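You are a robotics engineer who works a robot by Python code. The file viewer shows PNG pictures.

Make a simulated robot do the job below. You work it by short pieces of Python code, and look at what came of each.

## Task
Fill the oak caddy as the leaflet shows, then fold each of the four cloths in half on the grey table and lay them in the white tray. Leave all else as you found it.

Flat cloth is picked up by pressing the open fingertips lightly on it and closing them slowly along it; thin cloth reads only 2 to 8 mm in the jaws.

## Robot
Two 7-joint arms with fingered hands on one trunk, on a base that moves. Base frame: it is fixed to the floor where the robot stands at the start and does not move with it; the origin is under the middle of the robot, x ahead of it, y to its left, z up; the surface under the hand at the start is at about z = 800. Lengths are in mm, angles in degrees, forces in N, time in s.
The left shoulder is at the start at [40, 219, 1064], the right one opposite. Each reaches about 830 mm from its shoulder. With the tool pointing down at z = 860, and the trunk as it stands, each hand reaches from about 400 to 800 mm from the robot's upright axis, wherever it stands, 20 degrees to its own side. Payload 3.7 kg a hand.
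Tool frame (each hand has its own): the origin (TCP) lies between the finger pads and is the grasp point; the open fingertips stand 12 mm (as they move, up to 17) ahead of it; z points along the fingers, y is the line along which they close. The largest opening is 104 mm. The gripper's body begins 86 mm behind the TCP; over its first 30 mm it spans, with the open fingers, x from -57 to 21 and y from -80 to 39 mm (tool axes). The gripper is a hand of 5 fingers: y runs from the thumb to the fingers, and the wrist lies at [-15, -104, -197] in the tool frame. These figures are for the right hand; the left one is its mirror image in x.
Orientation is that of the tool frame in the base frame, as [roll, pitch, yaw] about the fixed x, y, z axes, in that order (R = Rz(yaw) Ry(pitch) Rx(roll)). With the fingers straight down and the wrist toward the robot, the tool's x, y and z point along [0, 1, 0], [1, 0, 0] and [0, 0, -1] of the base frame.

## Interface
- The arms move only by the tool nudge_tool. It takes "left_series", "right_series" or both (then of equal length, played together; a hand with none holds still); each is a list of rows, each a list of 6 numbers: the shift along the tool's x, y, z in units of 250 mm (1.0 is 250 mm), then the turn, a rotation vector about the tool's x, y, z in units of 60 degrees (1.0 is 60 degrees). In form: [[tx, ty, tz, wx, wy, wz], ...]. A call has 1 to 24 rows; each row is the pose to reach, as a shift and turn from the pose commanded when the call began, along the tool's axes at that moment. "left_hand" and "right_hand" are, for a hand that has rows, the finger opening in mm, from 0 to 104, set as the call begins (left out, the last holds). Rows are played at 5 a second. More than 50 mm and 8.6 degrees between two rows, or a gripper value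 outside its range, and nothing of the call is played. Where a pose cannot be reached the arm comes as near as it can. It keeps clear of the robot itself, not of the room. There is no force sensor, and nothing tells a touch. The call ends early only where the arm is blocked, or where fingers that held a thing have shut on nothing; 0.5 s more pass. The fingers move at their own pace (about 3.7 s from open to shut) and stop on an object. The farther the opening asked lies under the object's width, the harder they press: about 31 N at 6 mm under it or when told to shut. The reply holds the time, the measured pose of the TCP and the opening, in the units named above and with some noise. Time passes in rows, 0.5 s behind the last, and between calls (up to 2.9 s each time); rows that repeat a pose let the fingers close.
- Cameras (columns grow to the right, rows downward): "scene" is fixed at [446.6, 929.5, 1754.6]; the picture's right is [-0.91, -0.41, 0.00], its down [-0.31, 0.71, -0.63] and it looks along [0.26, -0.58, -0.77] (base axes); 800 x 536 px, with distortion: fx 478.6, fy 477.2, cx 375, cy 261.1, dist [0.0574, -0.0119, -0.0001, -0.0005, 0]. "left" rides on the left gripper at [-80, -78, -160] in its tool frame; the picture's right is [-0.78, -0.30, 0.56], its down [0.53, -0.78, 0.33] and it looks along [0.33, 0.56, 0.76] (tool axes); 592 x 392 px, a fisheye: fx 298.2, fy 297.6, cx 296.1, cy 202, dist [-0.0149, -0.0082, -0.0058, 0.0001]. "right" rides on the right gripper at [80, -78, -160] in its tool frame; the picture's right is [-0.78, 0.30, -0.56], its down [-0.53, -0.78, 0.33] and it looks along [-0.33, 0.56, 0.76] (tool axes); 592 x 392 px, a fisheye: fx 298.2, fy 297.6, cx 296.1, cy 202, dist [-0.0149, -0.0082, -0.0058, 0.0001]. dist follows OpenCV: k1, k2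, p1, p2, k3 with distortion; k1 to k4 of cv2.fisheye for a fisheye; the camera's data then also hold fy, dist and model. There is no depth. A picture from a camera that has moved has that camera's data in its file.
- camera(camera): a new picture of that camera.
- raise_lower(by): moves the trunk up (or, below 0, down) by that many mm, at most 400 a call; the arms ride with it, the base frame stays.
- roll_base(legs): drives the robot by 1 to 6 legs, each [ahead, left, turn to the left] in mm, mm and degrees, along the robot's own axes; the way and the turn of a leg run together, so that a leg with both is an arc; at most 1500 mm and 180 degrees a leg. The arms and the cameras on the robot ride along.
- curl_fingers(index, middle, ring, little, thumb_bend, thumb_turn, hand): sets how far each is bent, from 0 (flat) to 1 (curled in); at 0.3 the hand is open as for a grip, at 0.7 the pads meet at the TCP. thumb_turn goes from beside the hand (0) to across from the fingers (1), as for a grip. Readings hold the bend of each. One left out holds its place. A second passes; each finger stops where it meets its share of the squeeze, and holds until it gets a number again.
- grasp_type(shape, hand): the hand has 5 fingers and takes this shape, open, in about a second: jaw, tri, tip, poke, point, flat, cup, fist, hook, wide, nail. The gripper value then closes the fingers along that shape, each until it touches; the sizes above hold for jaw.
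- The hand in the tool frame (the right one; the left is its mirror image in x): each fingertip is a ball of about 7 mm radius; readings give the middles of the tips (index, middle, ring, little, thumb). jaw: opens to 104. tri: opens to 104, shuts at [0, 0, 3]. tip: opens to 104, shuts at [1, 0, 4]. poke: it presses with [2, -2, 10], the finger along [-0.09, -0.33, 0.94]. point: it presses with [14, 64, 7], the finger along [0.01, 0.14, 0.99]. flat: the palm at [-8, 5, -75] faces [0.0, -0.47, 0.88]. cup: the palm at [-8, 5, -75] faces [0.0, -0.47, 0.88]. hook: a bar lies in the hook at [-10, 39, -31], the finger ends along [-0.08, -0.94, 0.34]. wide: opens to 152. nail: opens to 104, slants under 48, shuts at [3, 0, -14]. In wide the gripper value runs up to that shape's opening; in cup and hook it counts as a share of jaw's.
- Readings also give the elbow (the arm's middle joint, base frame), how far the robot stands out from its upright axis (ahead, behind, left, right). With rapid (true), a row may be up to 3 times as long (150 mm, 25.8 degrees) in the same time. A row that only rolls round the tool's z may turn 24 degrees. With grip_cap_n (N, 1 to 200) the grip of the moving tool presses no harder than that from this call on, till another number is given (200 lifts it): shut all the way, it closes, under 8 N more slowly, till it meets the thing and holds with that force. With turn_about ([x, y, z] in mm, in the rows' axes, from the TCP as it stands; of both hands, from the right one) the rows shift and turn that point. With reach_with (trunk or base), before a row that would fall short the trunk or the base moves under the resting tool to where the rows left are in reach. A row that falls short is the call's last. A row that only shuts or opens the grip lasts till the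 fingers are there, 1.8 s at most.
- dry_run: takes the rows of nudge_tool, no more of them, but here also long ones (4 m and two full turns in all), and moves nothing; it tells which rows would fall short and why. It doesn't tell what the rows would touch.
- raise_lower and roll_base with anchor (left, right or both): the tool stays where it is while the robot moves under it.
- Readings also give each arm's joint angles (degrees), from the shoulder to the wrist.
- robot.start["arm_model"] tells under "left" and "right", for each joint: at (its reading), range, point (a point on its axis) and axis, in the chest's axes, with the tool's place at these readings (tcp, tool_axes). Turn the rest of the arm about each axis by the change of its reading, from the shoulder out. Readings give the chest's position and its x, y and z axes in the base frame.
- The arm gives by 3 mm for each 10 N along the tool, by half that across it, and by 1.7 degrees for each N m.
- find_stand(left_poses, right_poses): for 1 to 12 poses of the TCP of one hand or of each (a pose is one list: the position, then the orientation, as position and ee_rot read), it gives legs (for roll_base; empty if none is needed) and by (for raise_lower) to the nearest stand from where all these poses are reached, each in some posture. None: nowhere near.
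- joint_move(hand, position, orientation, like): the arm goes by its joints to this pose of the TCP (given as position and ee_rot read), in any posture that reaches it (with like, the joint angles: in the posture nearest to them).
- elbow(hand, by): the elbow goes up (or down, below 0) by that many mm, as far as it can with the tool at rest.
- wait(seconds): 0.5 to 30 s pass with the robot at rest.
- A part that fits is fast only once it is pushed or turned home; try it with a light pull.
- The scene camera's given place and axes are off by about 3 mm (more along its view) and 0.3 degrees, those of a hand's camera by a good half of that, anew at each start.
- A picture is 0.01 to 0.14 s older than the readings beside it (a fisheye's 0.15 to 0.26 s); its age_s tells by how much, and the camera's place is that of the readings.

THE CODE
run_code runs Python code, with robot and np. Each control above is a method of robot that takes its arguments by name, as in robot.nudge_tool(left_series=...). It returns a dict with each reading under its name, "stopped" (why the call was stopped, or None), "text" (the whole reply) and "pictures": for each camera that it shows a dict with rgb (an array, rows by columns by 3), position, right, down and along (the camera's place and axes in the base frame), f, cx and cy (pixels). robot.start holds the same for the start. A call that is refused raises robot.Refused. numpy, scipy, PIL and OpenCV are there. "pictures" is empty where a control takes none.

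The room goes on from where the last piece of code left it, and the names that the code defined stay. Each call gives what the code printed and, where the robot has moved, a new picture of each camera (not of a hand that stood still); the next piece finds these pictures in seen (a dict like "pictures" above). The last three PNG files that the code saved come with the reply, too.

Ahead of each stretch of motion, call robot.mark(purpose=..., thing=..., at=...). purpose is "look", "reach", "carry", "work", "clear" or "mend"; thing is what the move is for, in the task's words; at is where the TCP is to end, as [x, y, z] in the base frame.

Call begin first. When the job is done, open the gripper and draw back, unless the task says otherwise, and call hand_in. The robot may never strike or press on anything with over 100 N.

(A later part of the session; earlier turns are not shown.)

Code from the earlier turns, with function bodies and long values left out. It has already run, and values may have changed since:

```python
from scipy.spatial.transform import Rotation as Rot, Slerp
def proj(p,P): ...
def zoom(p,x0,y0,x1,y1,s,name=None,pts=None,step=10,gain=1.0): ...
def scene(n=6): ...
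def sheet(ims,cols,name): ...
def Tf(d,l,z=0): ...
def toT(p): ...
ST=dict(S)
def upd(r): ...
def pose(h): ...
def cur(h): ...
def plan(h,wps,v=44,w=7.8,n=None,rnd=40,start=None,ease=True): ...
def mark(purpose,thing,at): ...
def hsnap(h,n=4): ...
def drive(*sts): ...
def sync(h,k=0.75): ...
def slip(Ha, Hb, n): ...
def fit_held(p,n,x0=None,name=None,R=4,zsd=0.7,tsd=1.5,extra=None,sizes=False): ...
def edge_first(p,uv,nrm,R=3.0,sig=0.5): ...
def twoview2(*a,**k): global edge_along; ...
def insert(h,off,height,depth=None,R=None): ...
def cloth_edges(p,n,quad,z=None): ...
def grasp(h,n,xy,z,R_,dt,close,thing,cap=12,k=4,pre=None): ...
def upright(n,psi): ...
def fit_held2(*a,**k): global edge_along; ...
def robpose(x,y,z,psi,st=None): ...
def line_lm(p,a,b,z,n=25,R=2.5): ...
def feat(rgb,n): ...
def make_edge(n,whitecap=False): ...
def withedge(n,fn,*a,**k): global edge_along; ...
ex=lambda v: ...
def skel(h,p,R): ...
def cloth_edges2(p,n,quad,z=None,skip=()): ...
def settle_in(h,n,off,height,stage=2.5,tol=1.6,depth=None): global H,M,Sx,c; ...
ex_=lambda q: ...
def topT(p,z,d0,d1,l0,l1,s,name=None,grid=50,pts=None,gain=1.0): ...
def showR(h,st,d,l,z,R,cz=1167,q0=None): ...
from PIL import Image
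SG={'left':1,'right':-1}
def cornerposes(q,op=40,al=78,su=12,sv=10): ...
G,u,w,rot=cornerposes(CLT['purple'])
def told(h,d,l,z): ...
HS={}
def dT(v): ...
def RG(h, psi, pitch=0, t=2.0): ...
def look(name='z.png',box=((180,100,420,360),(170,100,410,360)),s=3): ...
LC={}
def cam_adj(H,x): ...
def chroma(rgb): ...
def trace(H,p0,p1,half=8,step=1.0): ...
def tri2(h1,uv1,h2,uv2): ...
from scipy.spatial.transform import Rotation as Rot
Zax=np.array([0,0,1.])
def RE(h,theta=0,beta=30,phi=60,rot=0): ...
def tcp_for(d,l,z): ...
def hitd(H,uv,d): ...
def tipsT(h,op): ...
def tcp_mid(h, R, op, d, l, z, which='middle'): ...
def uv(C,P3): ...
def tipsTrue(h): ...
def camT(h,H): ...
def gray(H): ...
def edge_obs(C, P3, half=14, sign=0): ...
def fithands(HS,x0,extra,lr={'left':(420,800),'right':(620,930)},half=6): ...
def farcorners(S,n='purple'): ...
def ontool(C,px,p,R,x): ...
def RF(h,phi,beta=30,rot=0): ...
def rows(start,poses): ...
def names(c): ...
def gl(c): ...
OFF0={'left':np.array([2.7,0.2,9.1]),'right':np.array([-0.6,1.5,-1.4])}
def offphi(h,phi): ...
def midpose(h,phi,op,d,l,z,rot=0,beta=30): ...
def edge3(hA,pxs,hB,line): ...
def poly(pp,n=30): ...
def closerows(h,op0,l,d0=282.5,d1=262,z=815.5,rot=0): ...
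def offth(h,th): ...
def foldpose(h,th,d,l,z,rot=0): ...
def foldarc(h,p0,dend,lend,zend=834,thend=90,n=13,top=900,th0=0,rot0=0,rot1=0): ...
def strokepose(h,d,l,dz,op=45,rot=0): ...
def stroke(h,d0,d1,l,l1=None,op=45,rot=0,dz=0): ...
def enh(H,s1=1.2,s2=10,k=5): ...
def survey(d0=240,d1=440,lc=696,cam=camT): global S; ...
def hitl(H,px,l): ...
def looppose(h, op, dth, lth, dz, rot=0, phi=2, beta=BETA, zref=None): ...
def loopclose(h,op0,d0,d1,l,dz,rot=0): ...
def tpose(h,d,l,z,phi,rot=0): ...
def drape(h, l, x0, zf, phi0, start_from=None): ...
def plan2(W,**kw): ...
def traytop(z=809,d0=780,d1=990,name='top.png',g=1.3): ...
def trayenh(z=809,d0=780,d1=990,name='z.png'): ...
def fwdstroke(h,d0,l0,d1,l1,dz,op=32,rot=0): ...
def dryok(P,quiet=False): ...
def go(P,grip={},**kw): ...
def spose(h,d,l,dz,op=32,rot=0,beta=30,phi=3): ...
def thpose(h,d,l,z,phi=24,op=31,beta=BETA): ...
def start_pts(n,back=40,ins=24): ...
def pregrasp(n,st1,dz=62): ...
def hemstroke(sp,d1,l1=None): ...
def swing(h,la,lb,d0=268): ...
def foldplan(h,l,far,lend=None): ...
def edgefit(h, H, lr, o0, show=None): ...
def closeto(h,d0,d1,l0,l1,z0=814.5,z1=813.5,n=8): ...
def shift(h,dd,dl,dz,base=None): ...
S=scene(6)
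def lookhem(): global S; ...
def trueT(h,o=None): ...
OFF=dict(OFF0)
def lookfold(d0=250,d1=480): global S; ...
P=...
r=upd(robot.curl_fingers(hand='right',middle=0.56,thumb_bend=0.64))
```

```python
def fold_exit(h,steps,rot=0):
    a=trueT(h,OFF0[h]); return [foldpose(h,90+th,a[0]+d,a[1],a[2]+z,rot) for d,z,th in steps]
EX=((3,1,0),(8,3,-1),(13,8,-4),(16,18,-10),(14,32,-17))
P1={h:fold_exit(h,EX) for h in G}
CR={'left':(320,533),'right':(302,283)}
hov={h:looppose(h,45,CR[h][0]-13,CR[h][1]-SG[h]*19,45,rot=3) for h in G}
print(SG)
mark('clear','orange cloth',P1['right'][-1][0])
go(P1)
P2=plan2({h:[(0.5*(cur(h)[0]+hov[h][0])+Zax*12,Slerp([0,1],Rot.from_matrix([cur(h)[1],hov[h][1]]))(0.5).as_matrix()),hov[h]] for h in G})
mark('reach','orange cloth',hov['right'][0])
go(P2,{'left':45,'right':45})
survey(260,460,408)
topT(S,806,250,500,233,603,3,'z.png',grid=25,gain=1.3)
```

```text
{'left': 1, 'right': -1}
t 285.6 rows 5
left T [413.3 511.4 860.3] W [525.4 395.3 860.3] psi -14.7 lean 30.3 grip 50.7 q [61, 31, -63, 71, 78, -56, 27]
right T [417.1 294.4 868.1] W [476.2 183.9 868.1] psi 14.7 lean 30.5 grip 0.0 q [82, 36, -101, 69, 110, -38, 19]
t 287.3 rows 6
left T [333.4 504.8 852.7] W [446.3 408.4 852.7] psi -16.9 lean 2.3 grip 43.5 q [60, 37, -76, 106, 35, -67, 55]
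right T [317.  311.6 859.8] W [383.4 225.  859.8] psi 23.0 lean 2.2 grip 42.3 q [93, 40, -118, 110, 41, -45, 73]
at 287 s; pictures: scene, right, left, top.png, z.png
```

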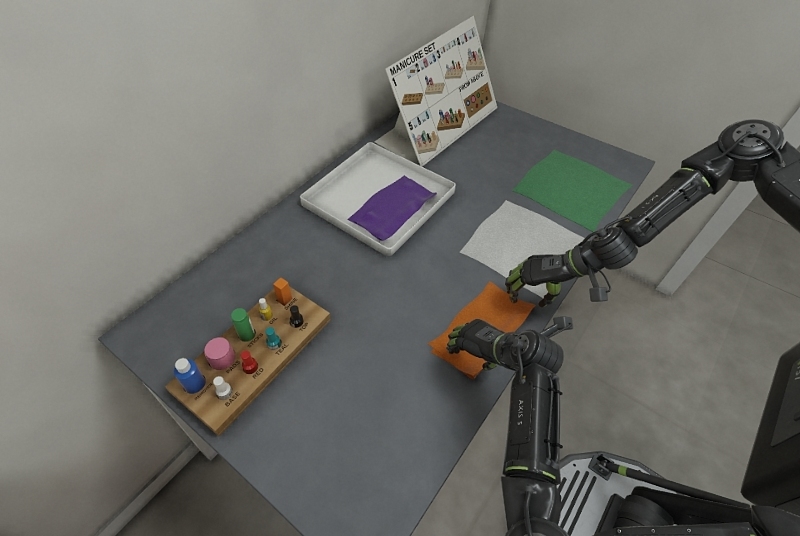

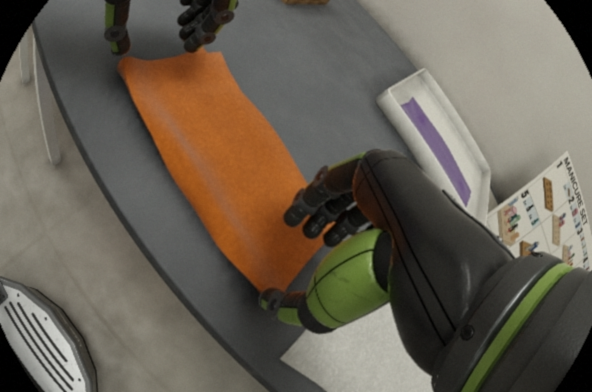

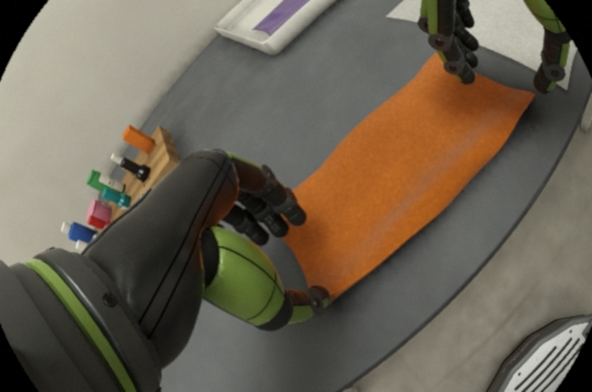

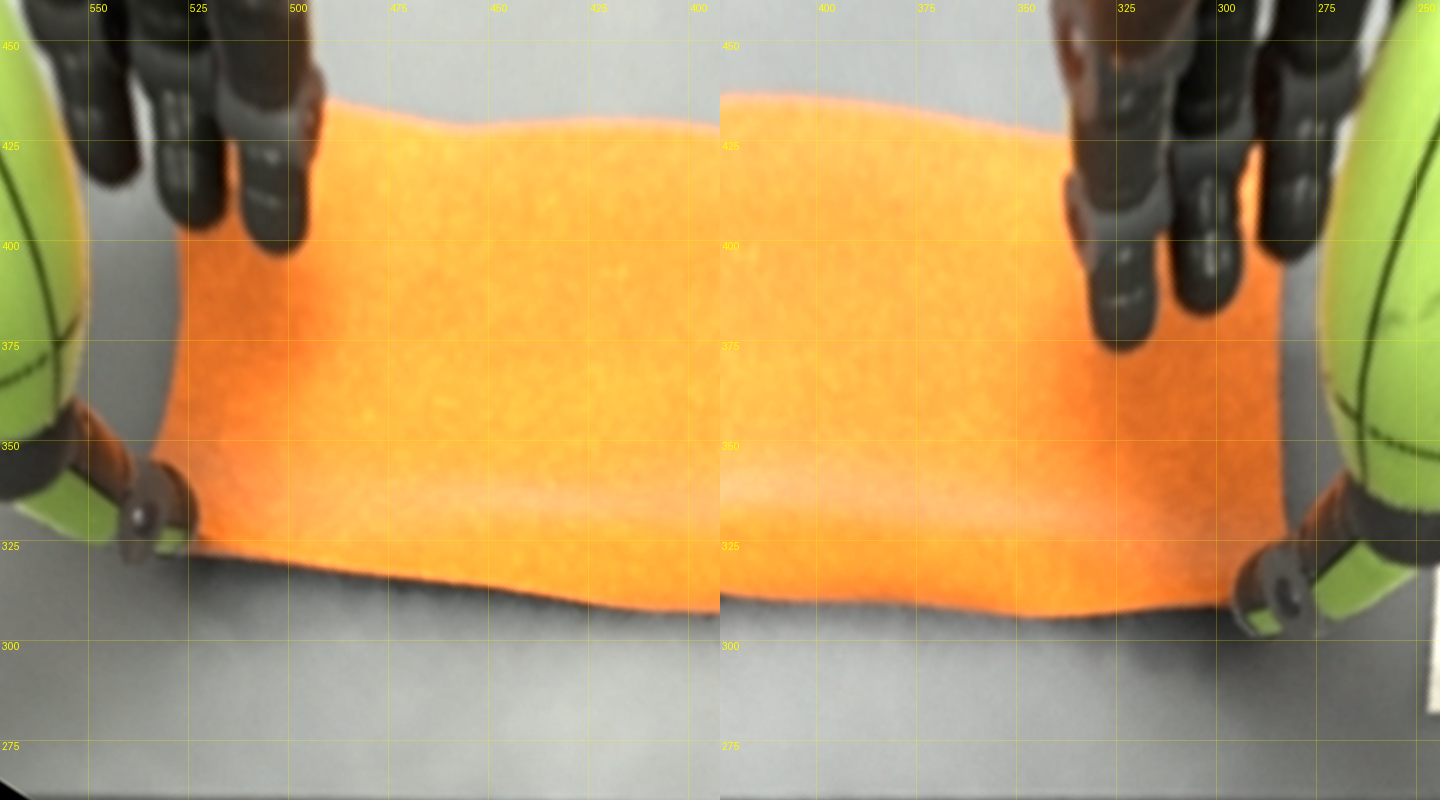

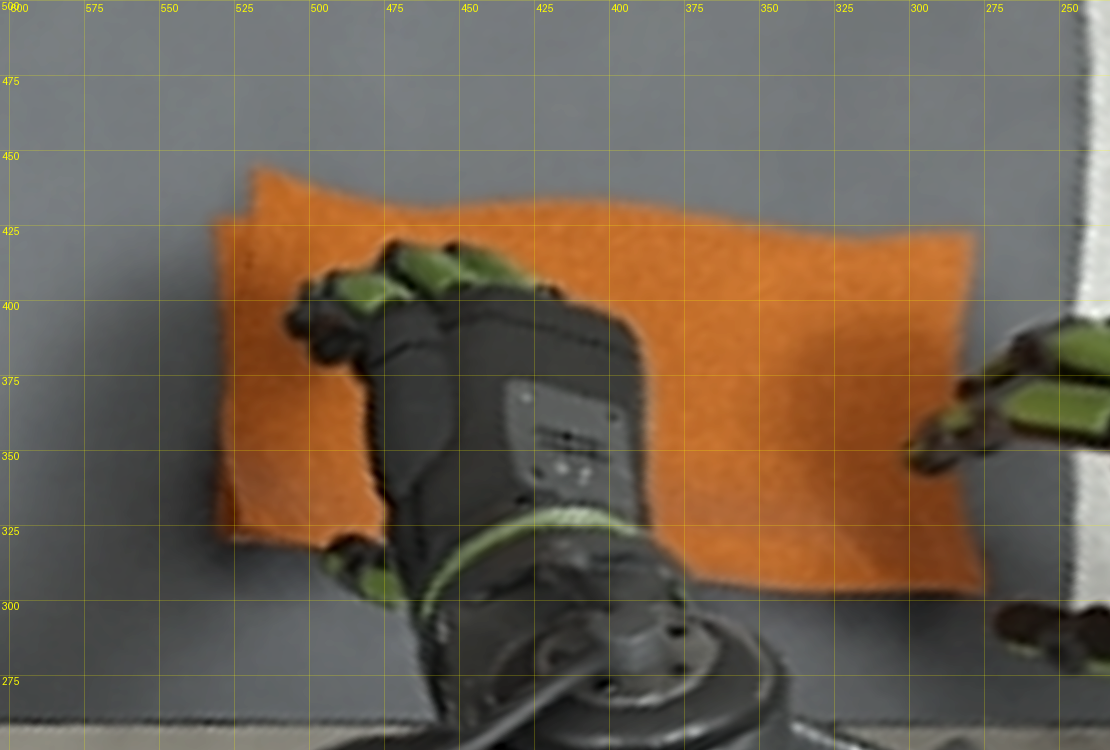

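```python
for h in G: sync(h,0.5)
LP={'left':(305.5,513.,1.0),'right':(290.5,302.,1.4)}
def loopdown(h,d,l,dz,rot=0):
    return plan(h,[looppose(h,45,d,l,dz+14,rot),looppose(h,45,d,l,dz,rot)],v=22,n=5,rnd=5)
P={h:loopdown(h,*LP[h],rot=3) for h in G}
mark('reach','orange cloth',P['right'][-1][0])
go(P)
print({h:np.round(pose(h)[0]-cur(h)[0],1) for h in G})
P={h:loopclose(h,45,LP[h][0],LP[h][0]+8,LP[h][1],LP[h][2],rot=3) for h in G}
go({h:P[h]+[P[h][-1]] for h in G},{'left':0,'right':0})
print({h:ST[h+'_fingertips'] for h in G})
S=scene(6); topT(S,806,250,500,233,603,3,'top.png',grid=25,gain=1.3)
for h in G: hsnap(h,1); HS[h]=hsnap(h,4); LC[h]=camT(h,HS[h])
sheet([zoom(HS['left'],240,190,380,320,5,gain=2),zoom(HS['right'],210,190,350,320,5,gain=2),zoom(HS['left'],420,10,560,140,5,gain=2),zoom(HS['right'],90,0,230,130,5,gain=2)],2,'z.png')
```

```text
t 288.8 rows 5
left T [330.5 504.3 807.8] W [443.4 408.6 807.8] psi -17.0 lean 1.8 grip 43.5 q [56, 36, -78, 102, 30, -63, 56]
right T [318.1 312.4 816.3] W [384.6 225.5 816.3] psi 23.0 lean 2.1 grip 42.6 q [88, 38, -119, 106, 35, -42, 77]
{'left': array([-0.8,  0.5,  0.2]), 'right': array([-0.5,  0.3,  1.5])}
t 291.3 rows 10
left T [317.7 510.  809.1] W [432.4 417.2 809.1] psi -17.0 lean 2.1 grip 0.0 q [55, 38, -77, 106, 29, -64, 57]
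right T [306.  303.3 817.1] W [370.7 219.6 817.1] psi 23.0 lean 2.4 grip 0.0 q [88, 40, -119, 109, 33, -43, 77]
{'left': [[-6.6, 7.2, 5.1], [10.5, 7.2, 2.8], [26.6, -0.1, 0.4], [41.7, 2.0, -12.1], [-1.7, -5.9, 2.9]], 'right': [[12.1, 6.1, 5.0], [-11.3, 11.4, 4.1], [-27.8, 2.7, 0.2], [-43.0, 3.9, -12.5], [2.0, -4.4, 4.3]]}
at 292 s; pictures: scene, right, left, top.png, z.png
```

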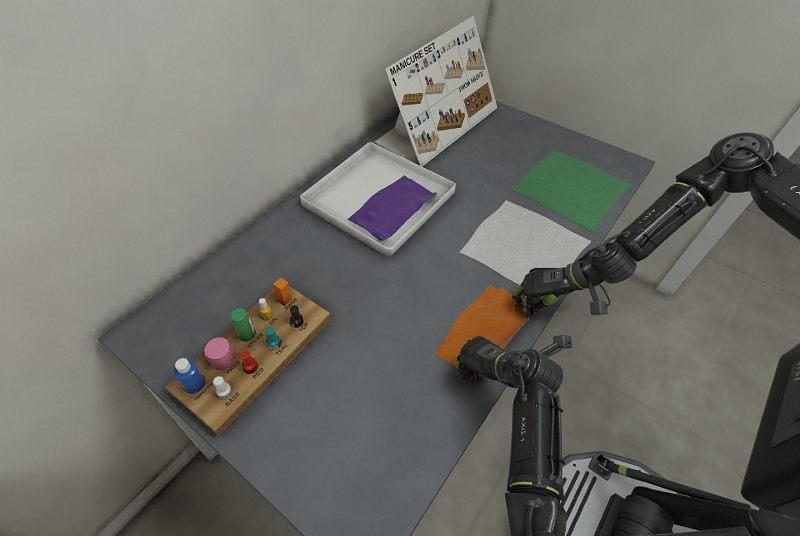

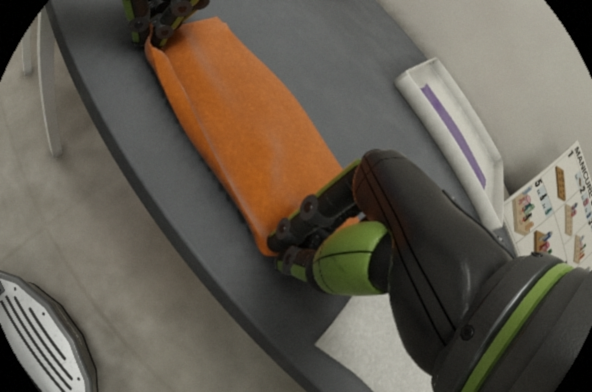

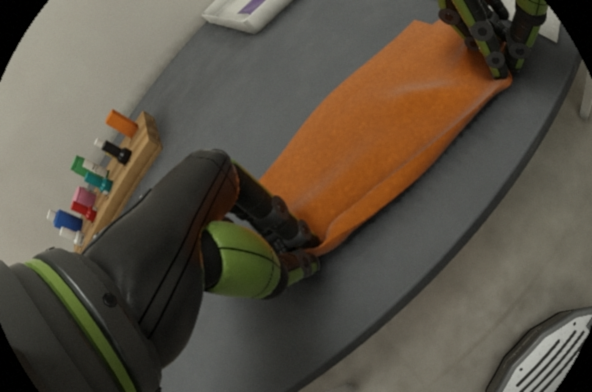

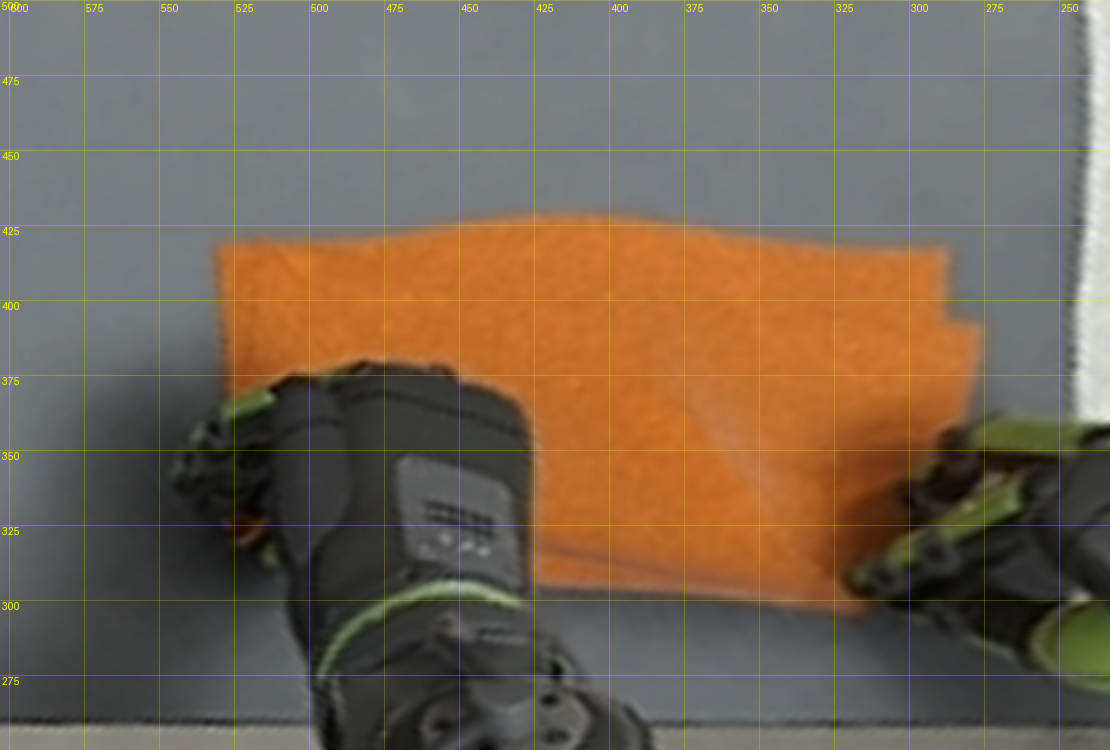

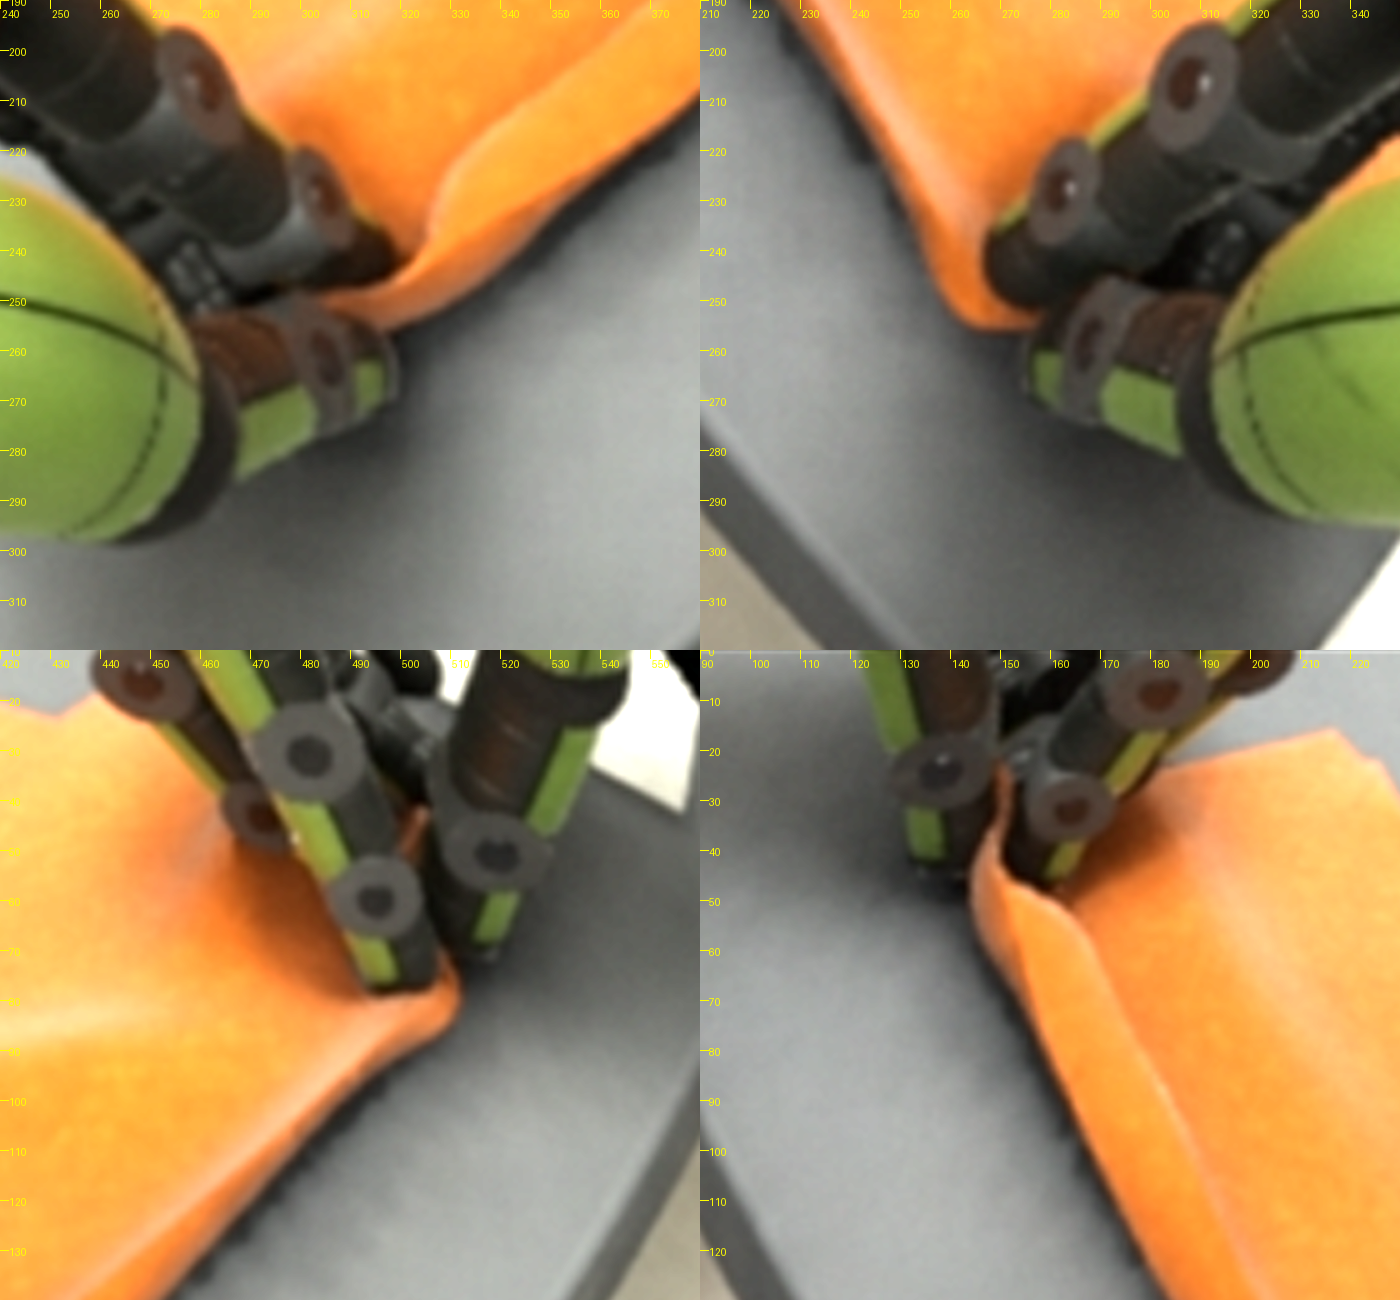

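```python
for h in G: sync(h,0.6)
def liftW(h,l,far):
    a=trueT(h,OFF0[h]); R=cur(h)[1]
    return [(Tf(*(np.array([a[0]+8,a[1],a[2]+40])-OFF0[h])),R),tpose(h,far-62,l,905,6,1.5),tpose(h,far-36,l,960,11),tpose(h,far-32,l,1000,14)]
W={'left':liftW('left',510.3,420),'right':liftW('right',305.3,420)}
P=plan2(W,v=34)
for h in G: print([np.round(toT(p)).astype(int).tolist() for p,R in P[h]])
mark('carry','orange cloth',P['right'][-1][0])
go(P)
def lookhang():
    global S
    S=scene(6)
    for h in G: OFF[h]=offphi(h,14); hsnap(h,1); HS[h]=hsnap(h,4); LC[h]=camT(h,HS[h])
    sheet([Image.fromarray(np.clip(HS[h]['rgb']*1.4,0,255).astype(np.uint8)).resize((888,588),Image.LANCZOS) for h in G],2,'z.png')
    u,v=proj(S,np.array([0.5*(pose('left')[0]+pose('right')[0])-Zax*70]))[0]
    zoom(S,u-95,v-85,u+95,v+85,6,'top.png',gain=1.4)
    print({h:ST[h+'_fingertips'] for h in G})
lookhang()
```

```text
[[321, 510, 822], [329, 510, 851], [343, 510, 877], [357, 510, 904], [370, 510, 931], [380, 510, 959], [383, 510, 984], [384, 510, 993]]
[[309, 303, 830], [320, 303, 859], [339, 304, 884], [358, 304, 909], [373, 304, 936], [384, 304, 965], [388, 304, 991], [388, 304, 1001]]
t 294.5 rows 8
left T [383.9 509.7 991.5] W [496.5 400.8 991.5] psi -20.1 lean 13.6 grip 0.0 q [72, 40, -69, 107, 43, -66, 48]
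right T [389.3 303.7 998.6] W [451.6 199.7 998.6] psi 19.9 lean 13.9 grip 0.0 q [107, 42, -114, 107, 51, -43, 68]
{'left': [[-6.6, 7.2, 5.1], [10.0, 6.1, 3.5], [26.6, -0.1, 0.4], [41.7, 2.0, -12.1], [-0.3, -6.7, 3.0]], 'right': [[8.3, 2.3, 4.0], [-11.5, 13.8, 4.0], [-28.2, 1.1, 0.2], [-42.5, 2.8, -11.6], [-3.3, 3.3, 2.8]]}
at 295 s; pictures: scene, right, left, z.png, top.png
```

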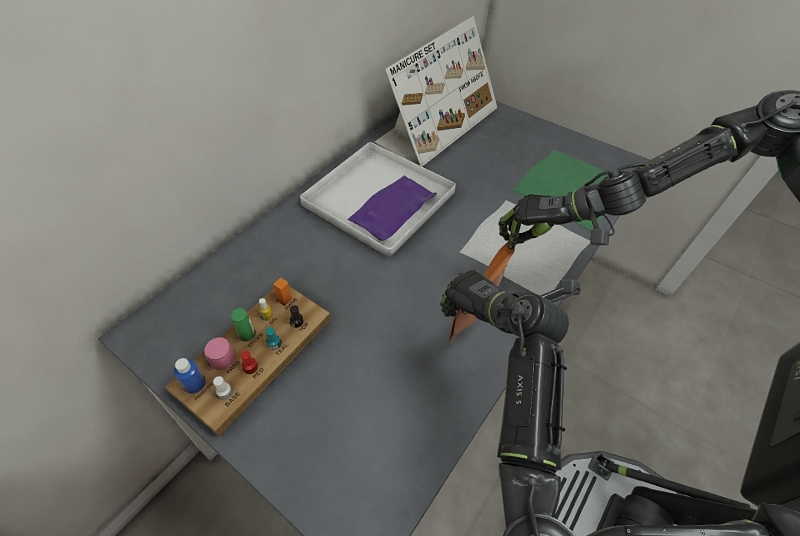

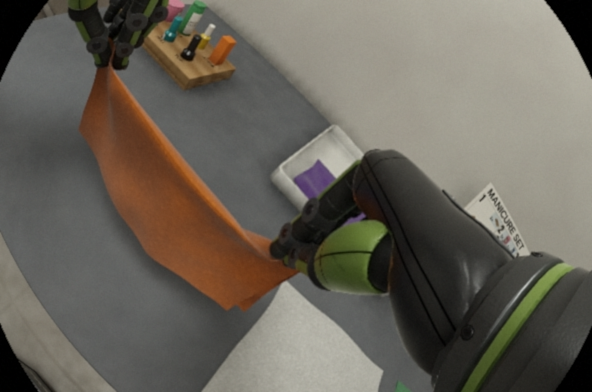

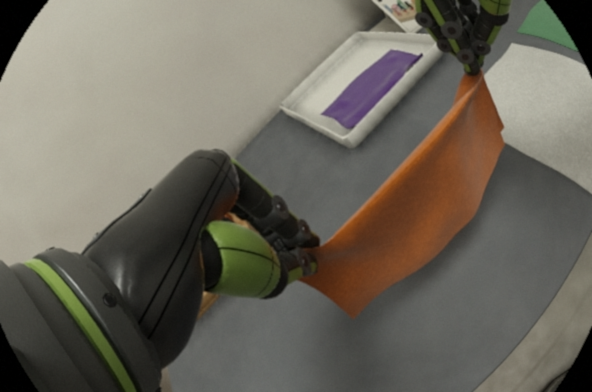

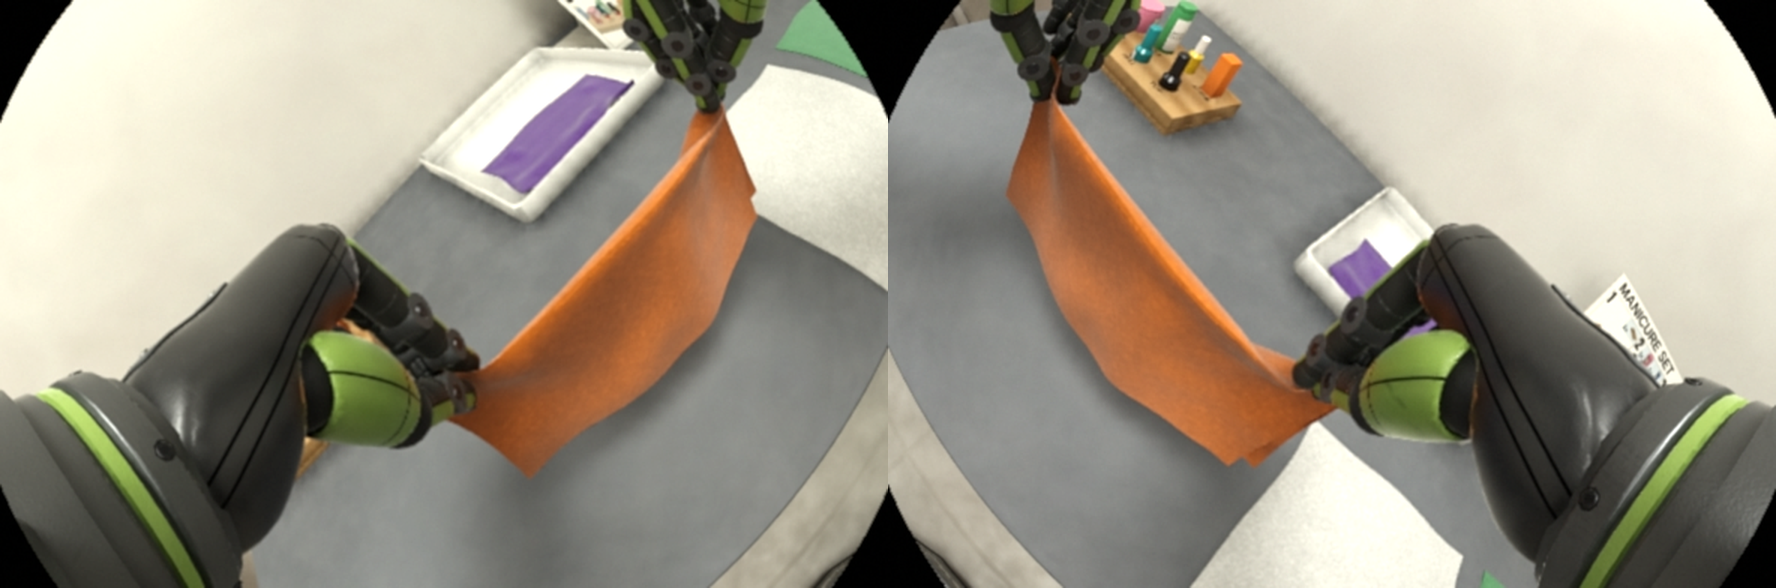

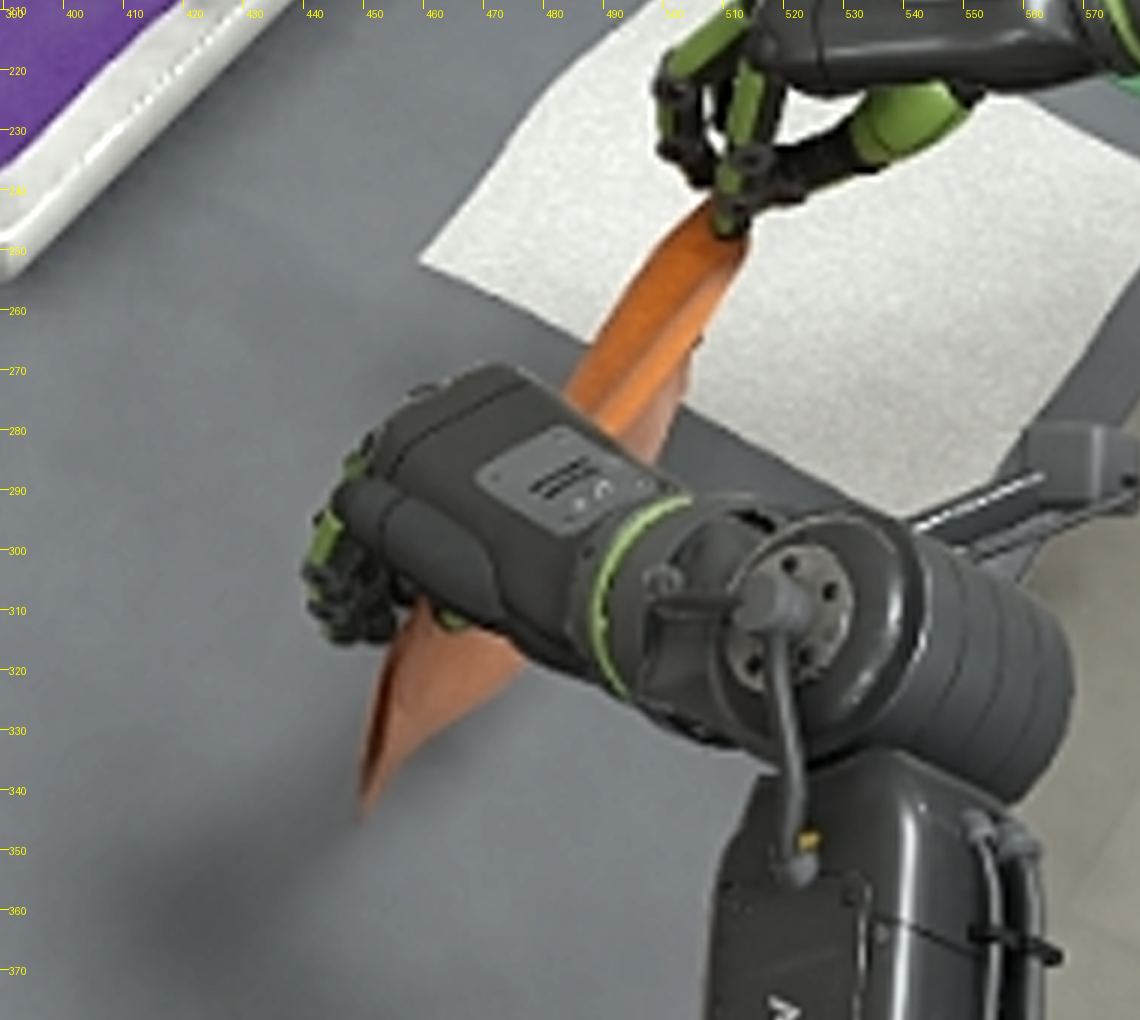

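```python
print('BL',tri2('left',(354,317.5),'right',(79.5,127.5)),'BR',tri2('left',(504,143),'right',(226.5,309.5)),'TR',tri2('left',(503.5,128),'right',(246,310.5)))
print({h:trueT(h,OFF[h]) for h in G})
```

```text
BL (array([388.4, 533.5, 891.6]), np.float64(0.6)) BR (array([395.7, 291.9, 872.5]), np.float64(0.6)) TR (array([404.2, 277.8, 880.7]), np.float64(2.1))
{'left': array([ 388. ,  510.3, 1000. ]), 'right': array([ 388. ,  305.3, 1000. ])}
at 295 s; pictures: none, as the robot has not moved
```

```python
mark('carry','orange cloth',Tf(693,104,1000))
drive((131,218,0))
lookhang()
```

```text
t 297.9 stopped None stand [134.1 216.    0.1] chest [186.0, 179.3, 1172.7]
left T [698.8 313.4 991.9] W [754.1 133.7 991.9] psi -19.7 lean 13.7 grip 0.0 q [72, 40, -69, 108, 43, -66, 48]
right T [705.4 107.8 998.2] W [710.4 -67.3 998.2] psi 20.3 lean 13.9 grip 0.0 q [107, 42, -114, 107, 51, -43, 68]
{'left': [[-6.6, 7.2, 5.1], [10.0, 6.1, 3.5], [26.6, -0.1, 0.4], [41.7, 2.0, -12.1], [-1.1, -6.0, 3.3]], 'right': [[8.3, 2.3, 4.0], [-11.5, 13.8, 4.0], [-28.2, 1.1, 0.2], [-42.5, 2.8, -11.6], [-3.3, 3.3, 2.8]]}
at 299 s; pictures: scene, right, left, z.png, top.png
```

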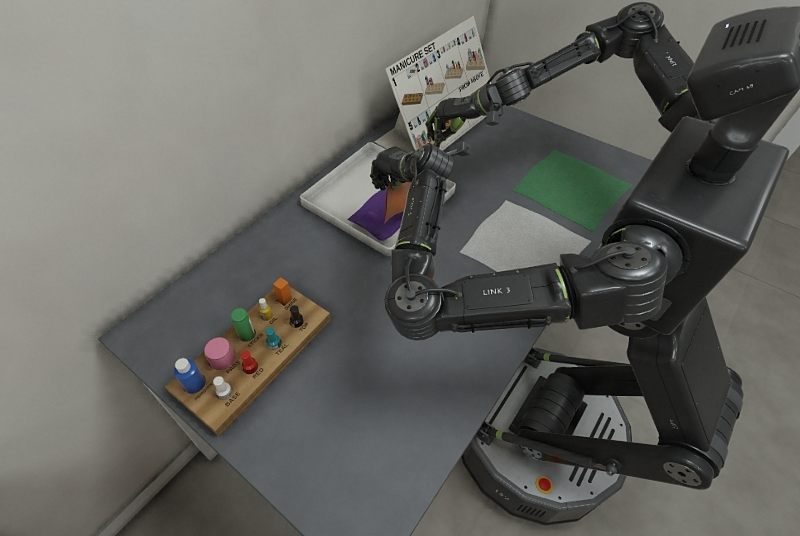

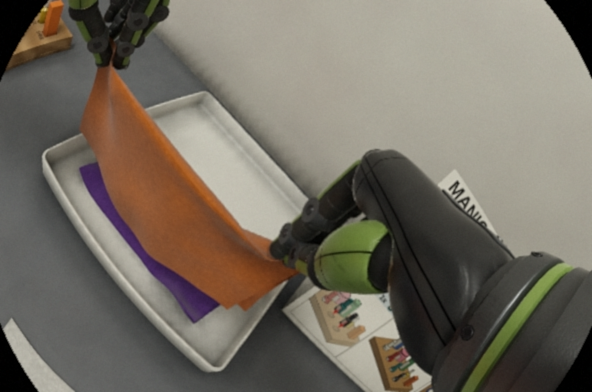

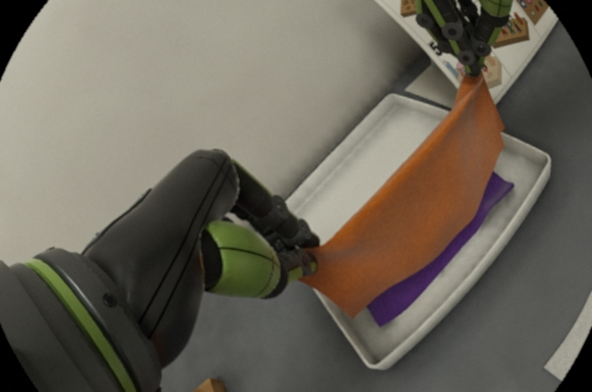

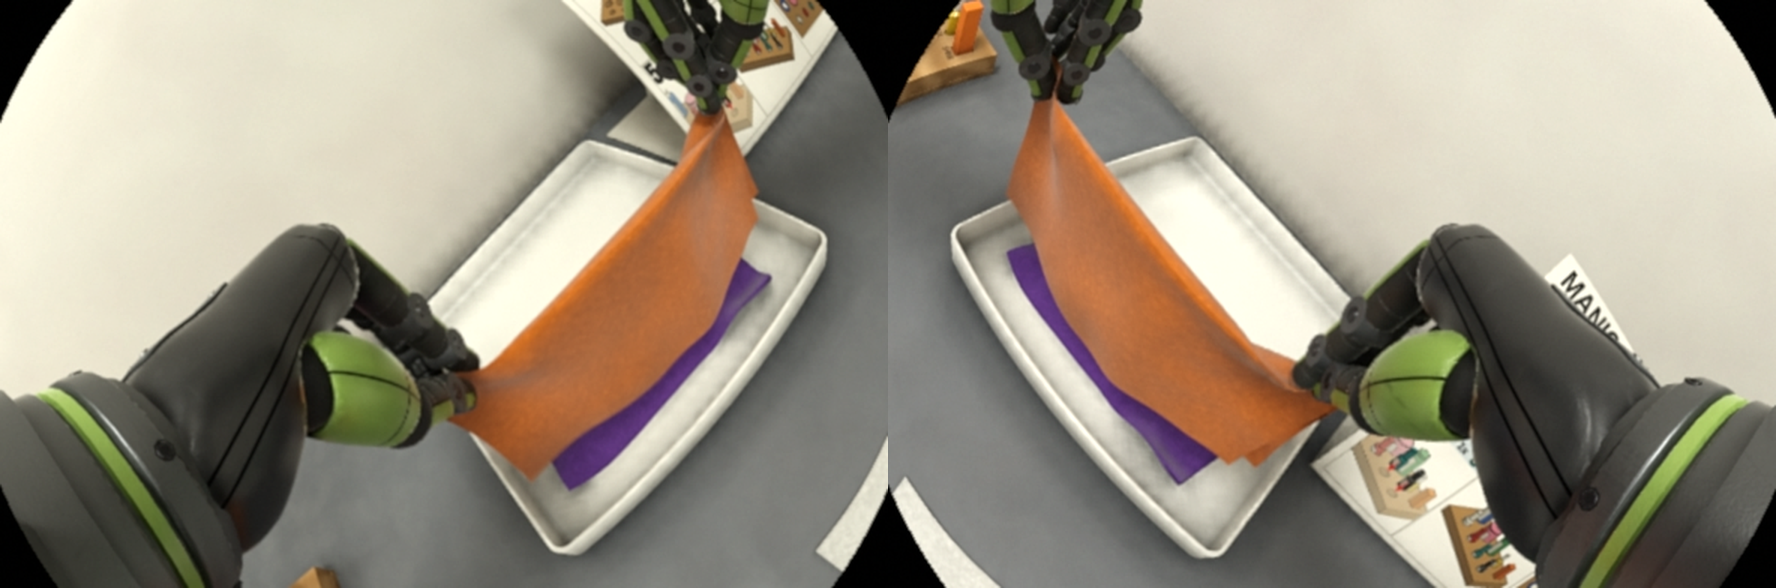

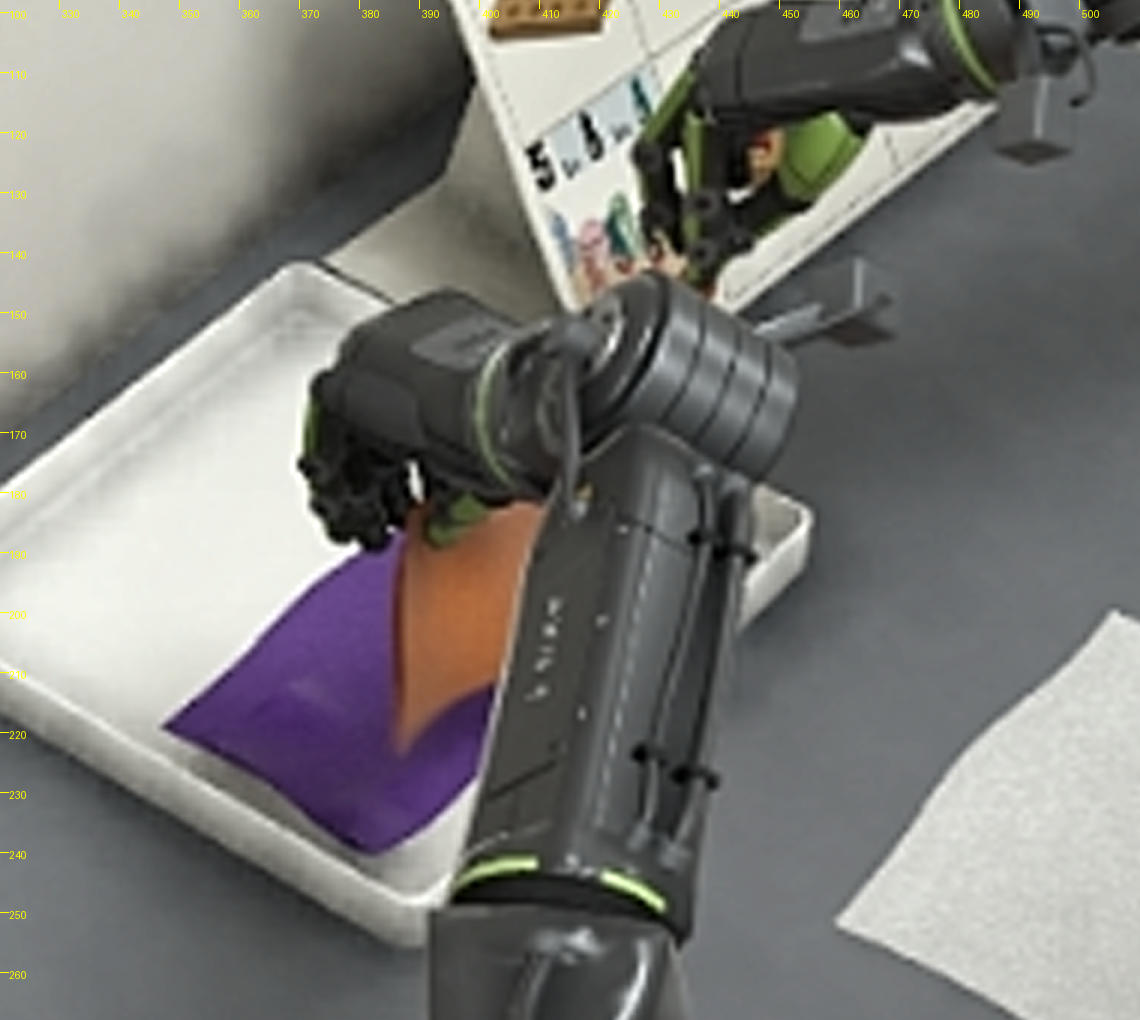

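```python
def drape2(h,l,x0,zf,L,phi0=45,phi1=12,zend=22,Lmax=None,a=10):
    Lmax=L if Lmax is None else Lmax
    W=[(x0-a,L+26,phi0),(x0-a-2,L+9,phi0),(x0-a-9,L-5,phi0*0.95)]
    for s,al,f in ((19,4.5,0.8),(35,9,0.62),(55,13,0.43),(75,14,0.25),(93,13,0.1),(Lmax-zend,8,0)):
        s=min(s,L-zend); r=L-s; W.append((x0-s-r*np.sin(np.radians(al)),max(zend,r*np.cos(np.radians(al))),phi1+(phi0-phi1)*f))
    return [tpose(h,d,l,zf+z,ph) for d,z,ph in W]
Lh={'left':110,'right':128}; LT2={'left':313.,'right':108.}
DR={h:drape2(h,LT2[h],960,806,Lh[h],Lmax=128) for h in G}
for h in G: print([np.round(toT(p)+OFF0[h]).astype(int).tolist() for p,R in DR[h]])
A=plan2({h:[tpose(h,860,LT2[h],985,33),DR[h][0]] for h in G},v=40)
print(dryok({h:A[h]+DR[h][1:] for h in G}))
```

```text
[[946, 313, 940], [944, 313, 923], [938, 313, 909], [931, 313, 895], [911, 313, 878], [891, 313, 858], [875, 313, 839], [866, 313, 827], [868, 313, 827]]
[[950, 108, 957], [948, 108, 940], [941, 108, 927], [932, 108, 912], [910, 108, 896], [888, 108, 876], [872, 108, 856], [859, 108, 839], [851, 108, 827]]
every row is in reach

True
at 299 s; pictures: scene
```

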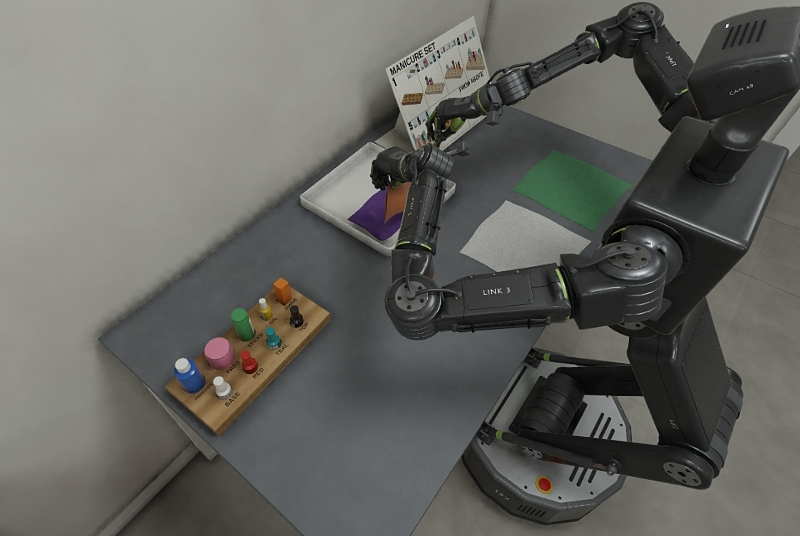

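```python
mark('carry','orange cloth',A['right'][-1][0])
go(A)
def looktray(phi):
    global S
    S=scene(6)
    for h in G: OFF[h]=offphi(h,phi); hsnap(h,1); HS[h]=hsnap(h,4); LC[h]=camT(h,HS[h])
    sheet([Image.fromarray(np.clip(HS[h]['rgb']*1.2,0,255).astype(np.uint8)).resize((888,588),Image.LANCZOS) for h in G],2,'z.png')
    zoom(S,285,105,475,265,6,'top.png',gain=1.2)
looktray(45)
```

```text
t 301.7 rows 8
left T [943.8 312.  934.4] W [991.4  72.7 934.4] psi -20.1 lean 45.0 grip 0.0 q [67, 10, -65, 32, 24, 2, 37]
right T [950.  106.4 959.6] W [ 947.3 -128.2  959.6] psi 20.1 lean 45.0 grip 0.0 q [71, 14, -72, 34, -2, 1, 70]
at 302 s; pictures: scene, right, left, z.png, top.png
```

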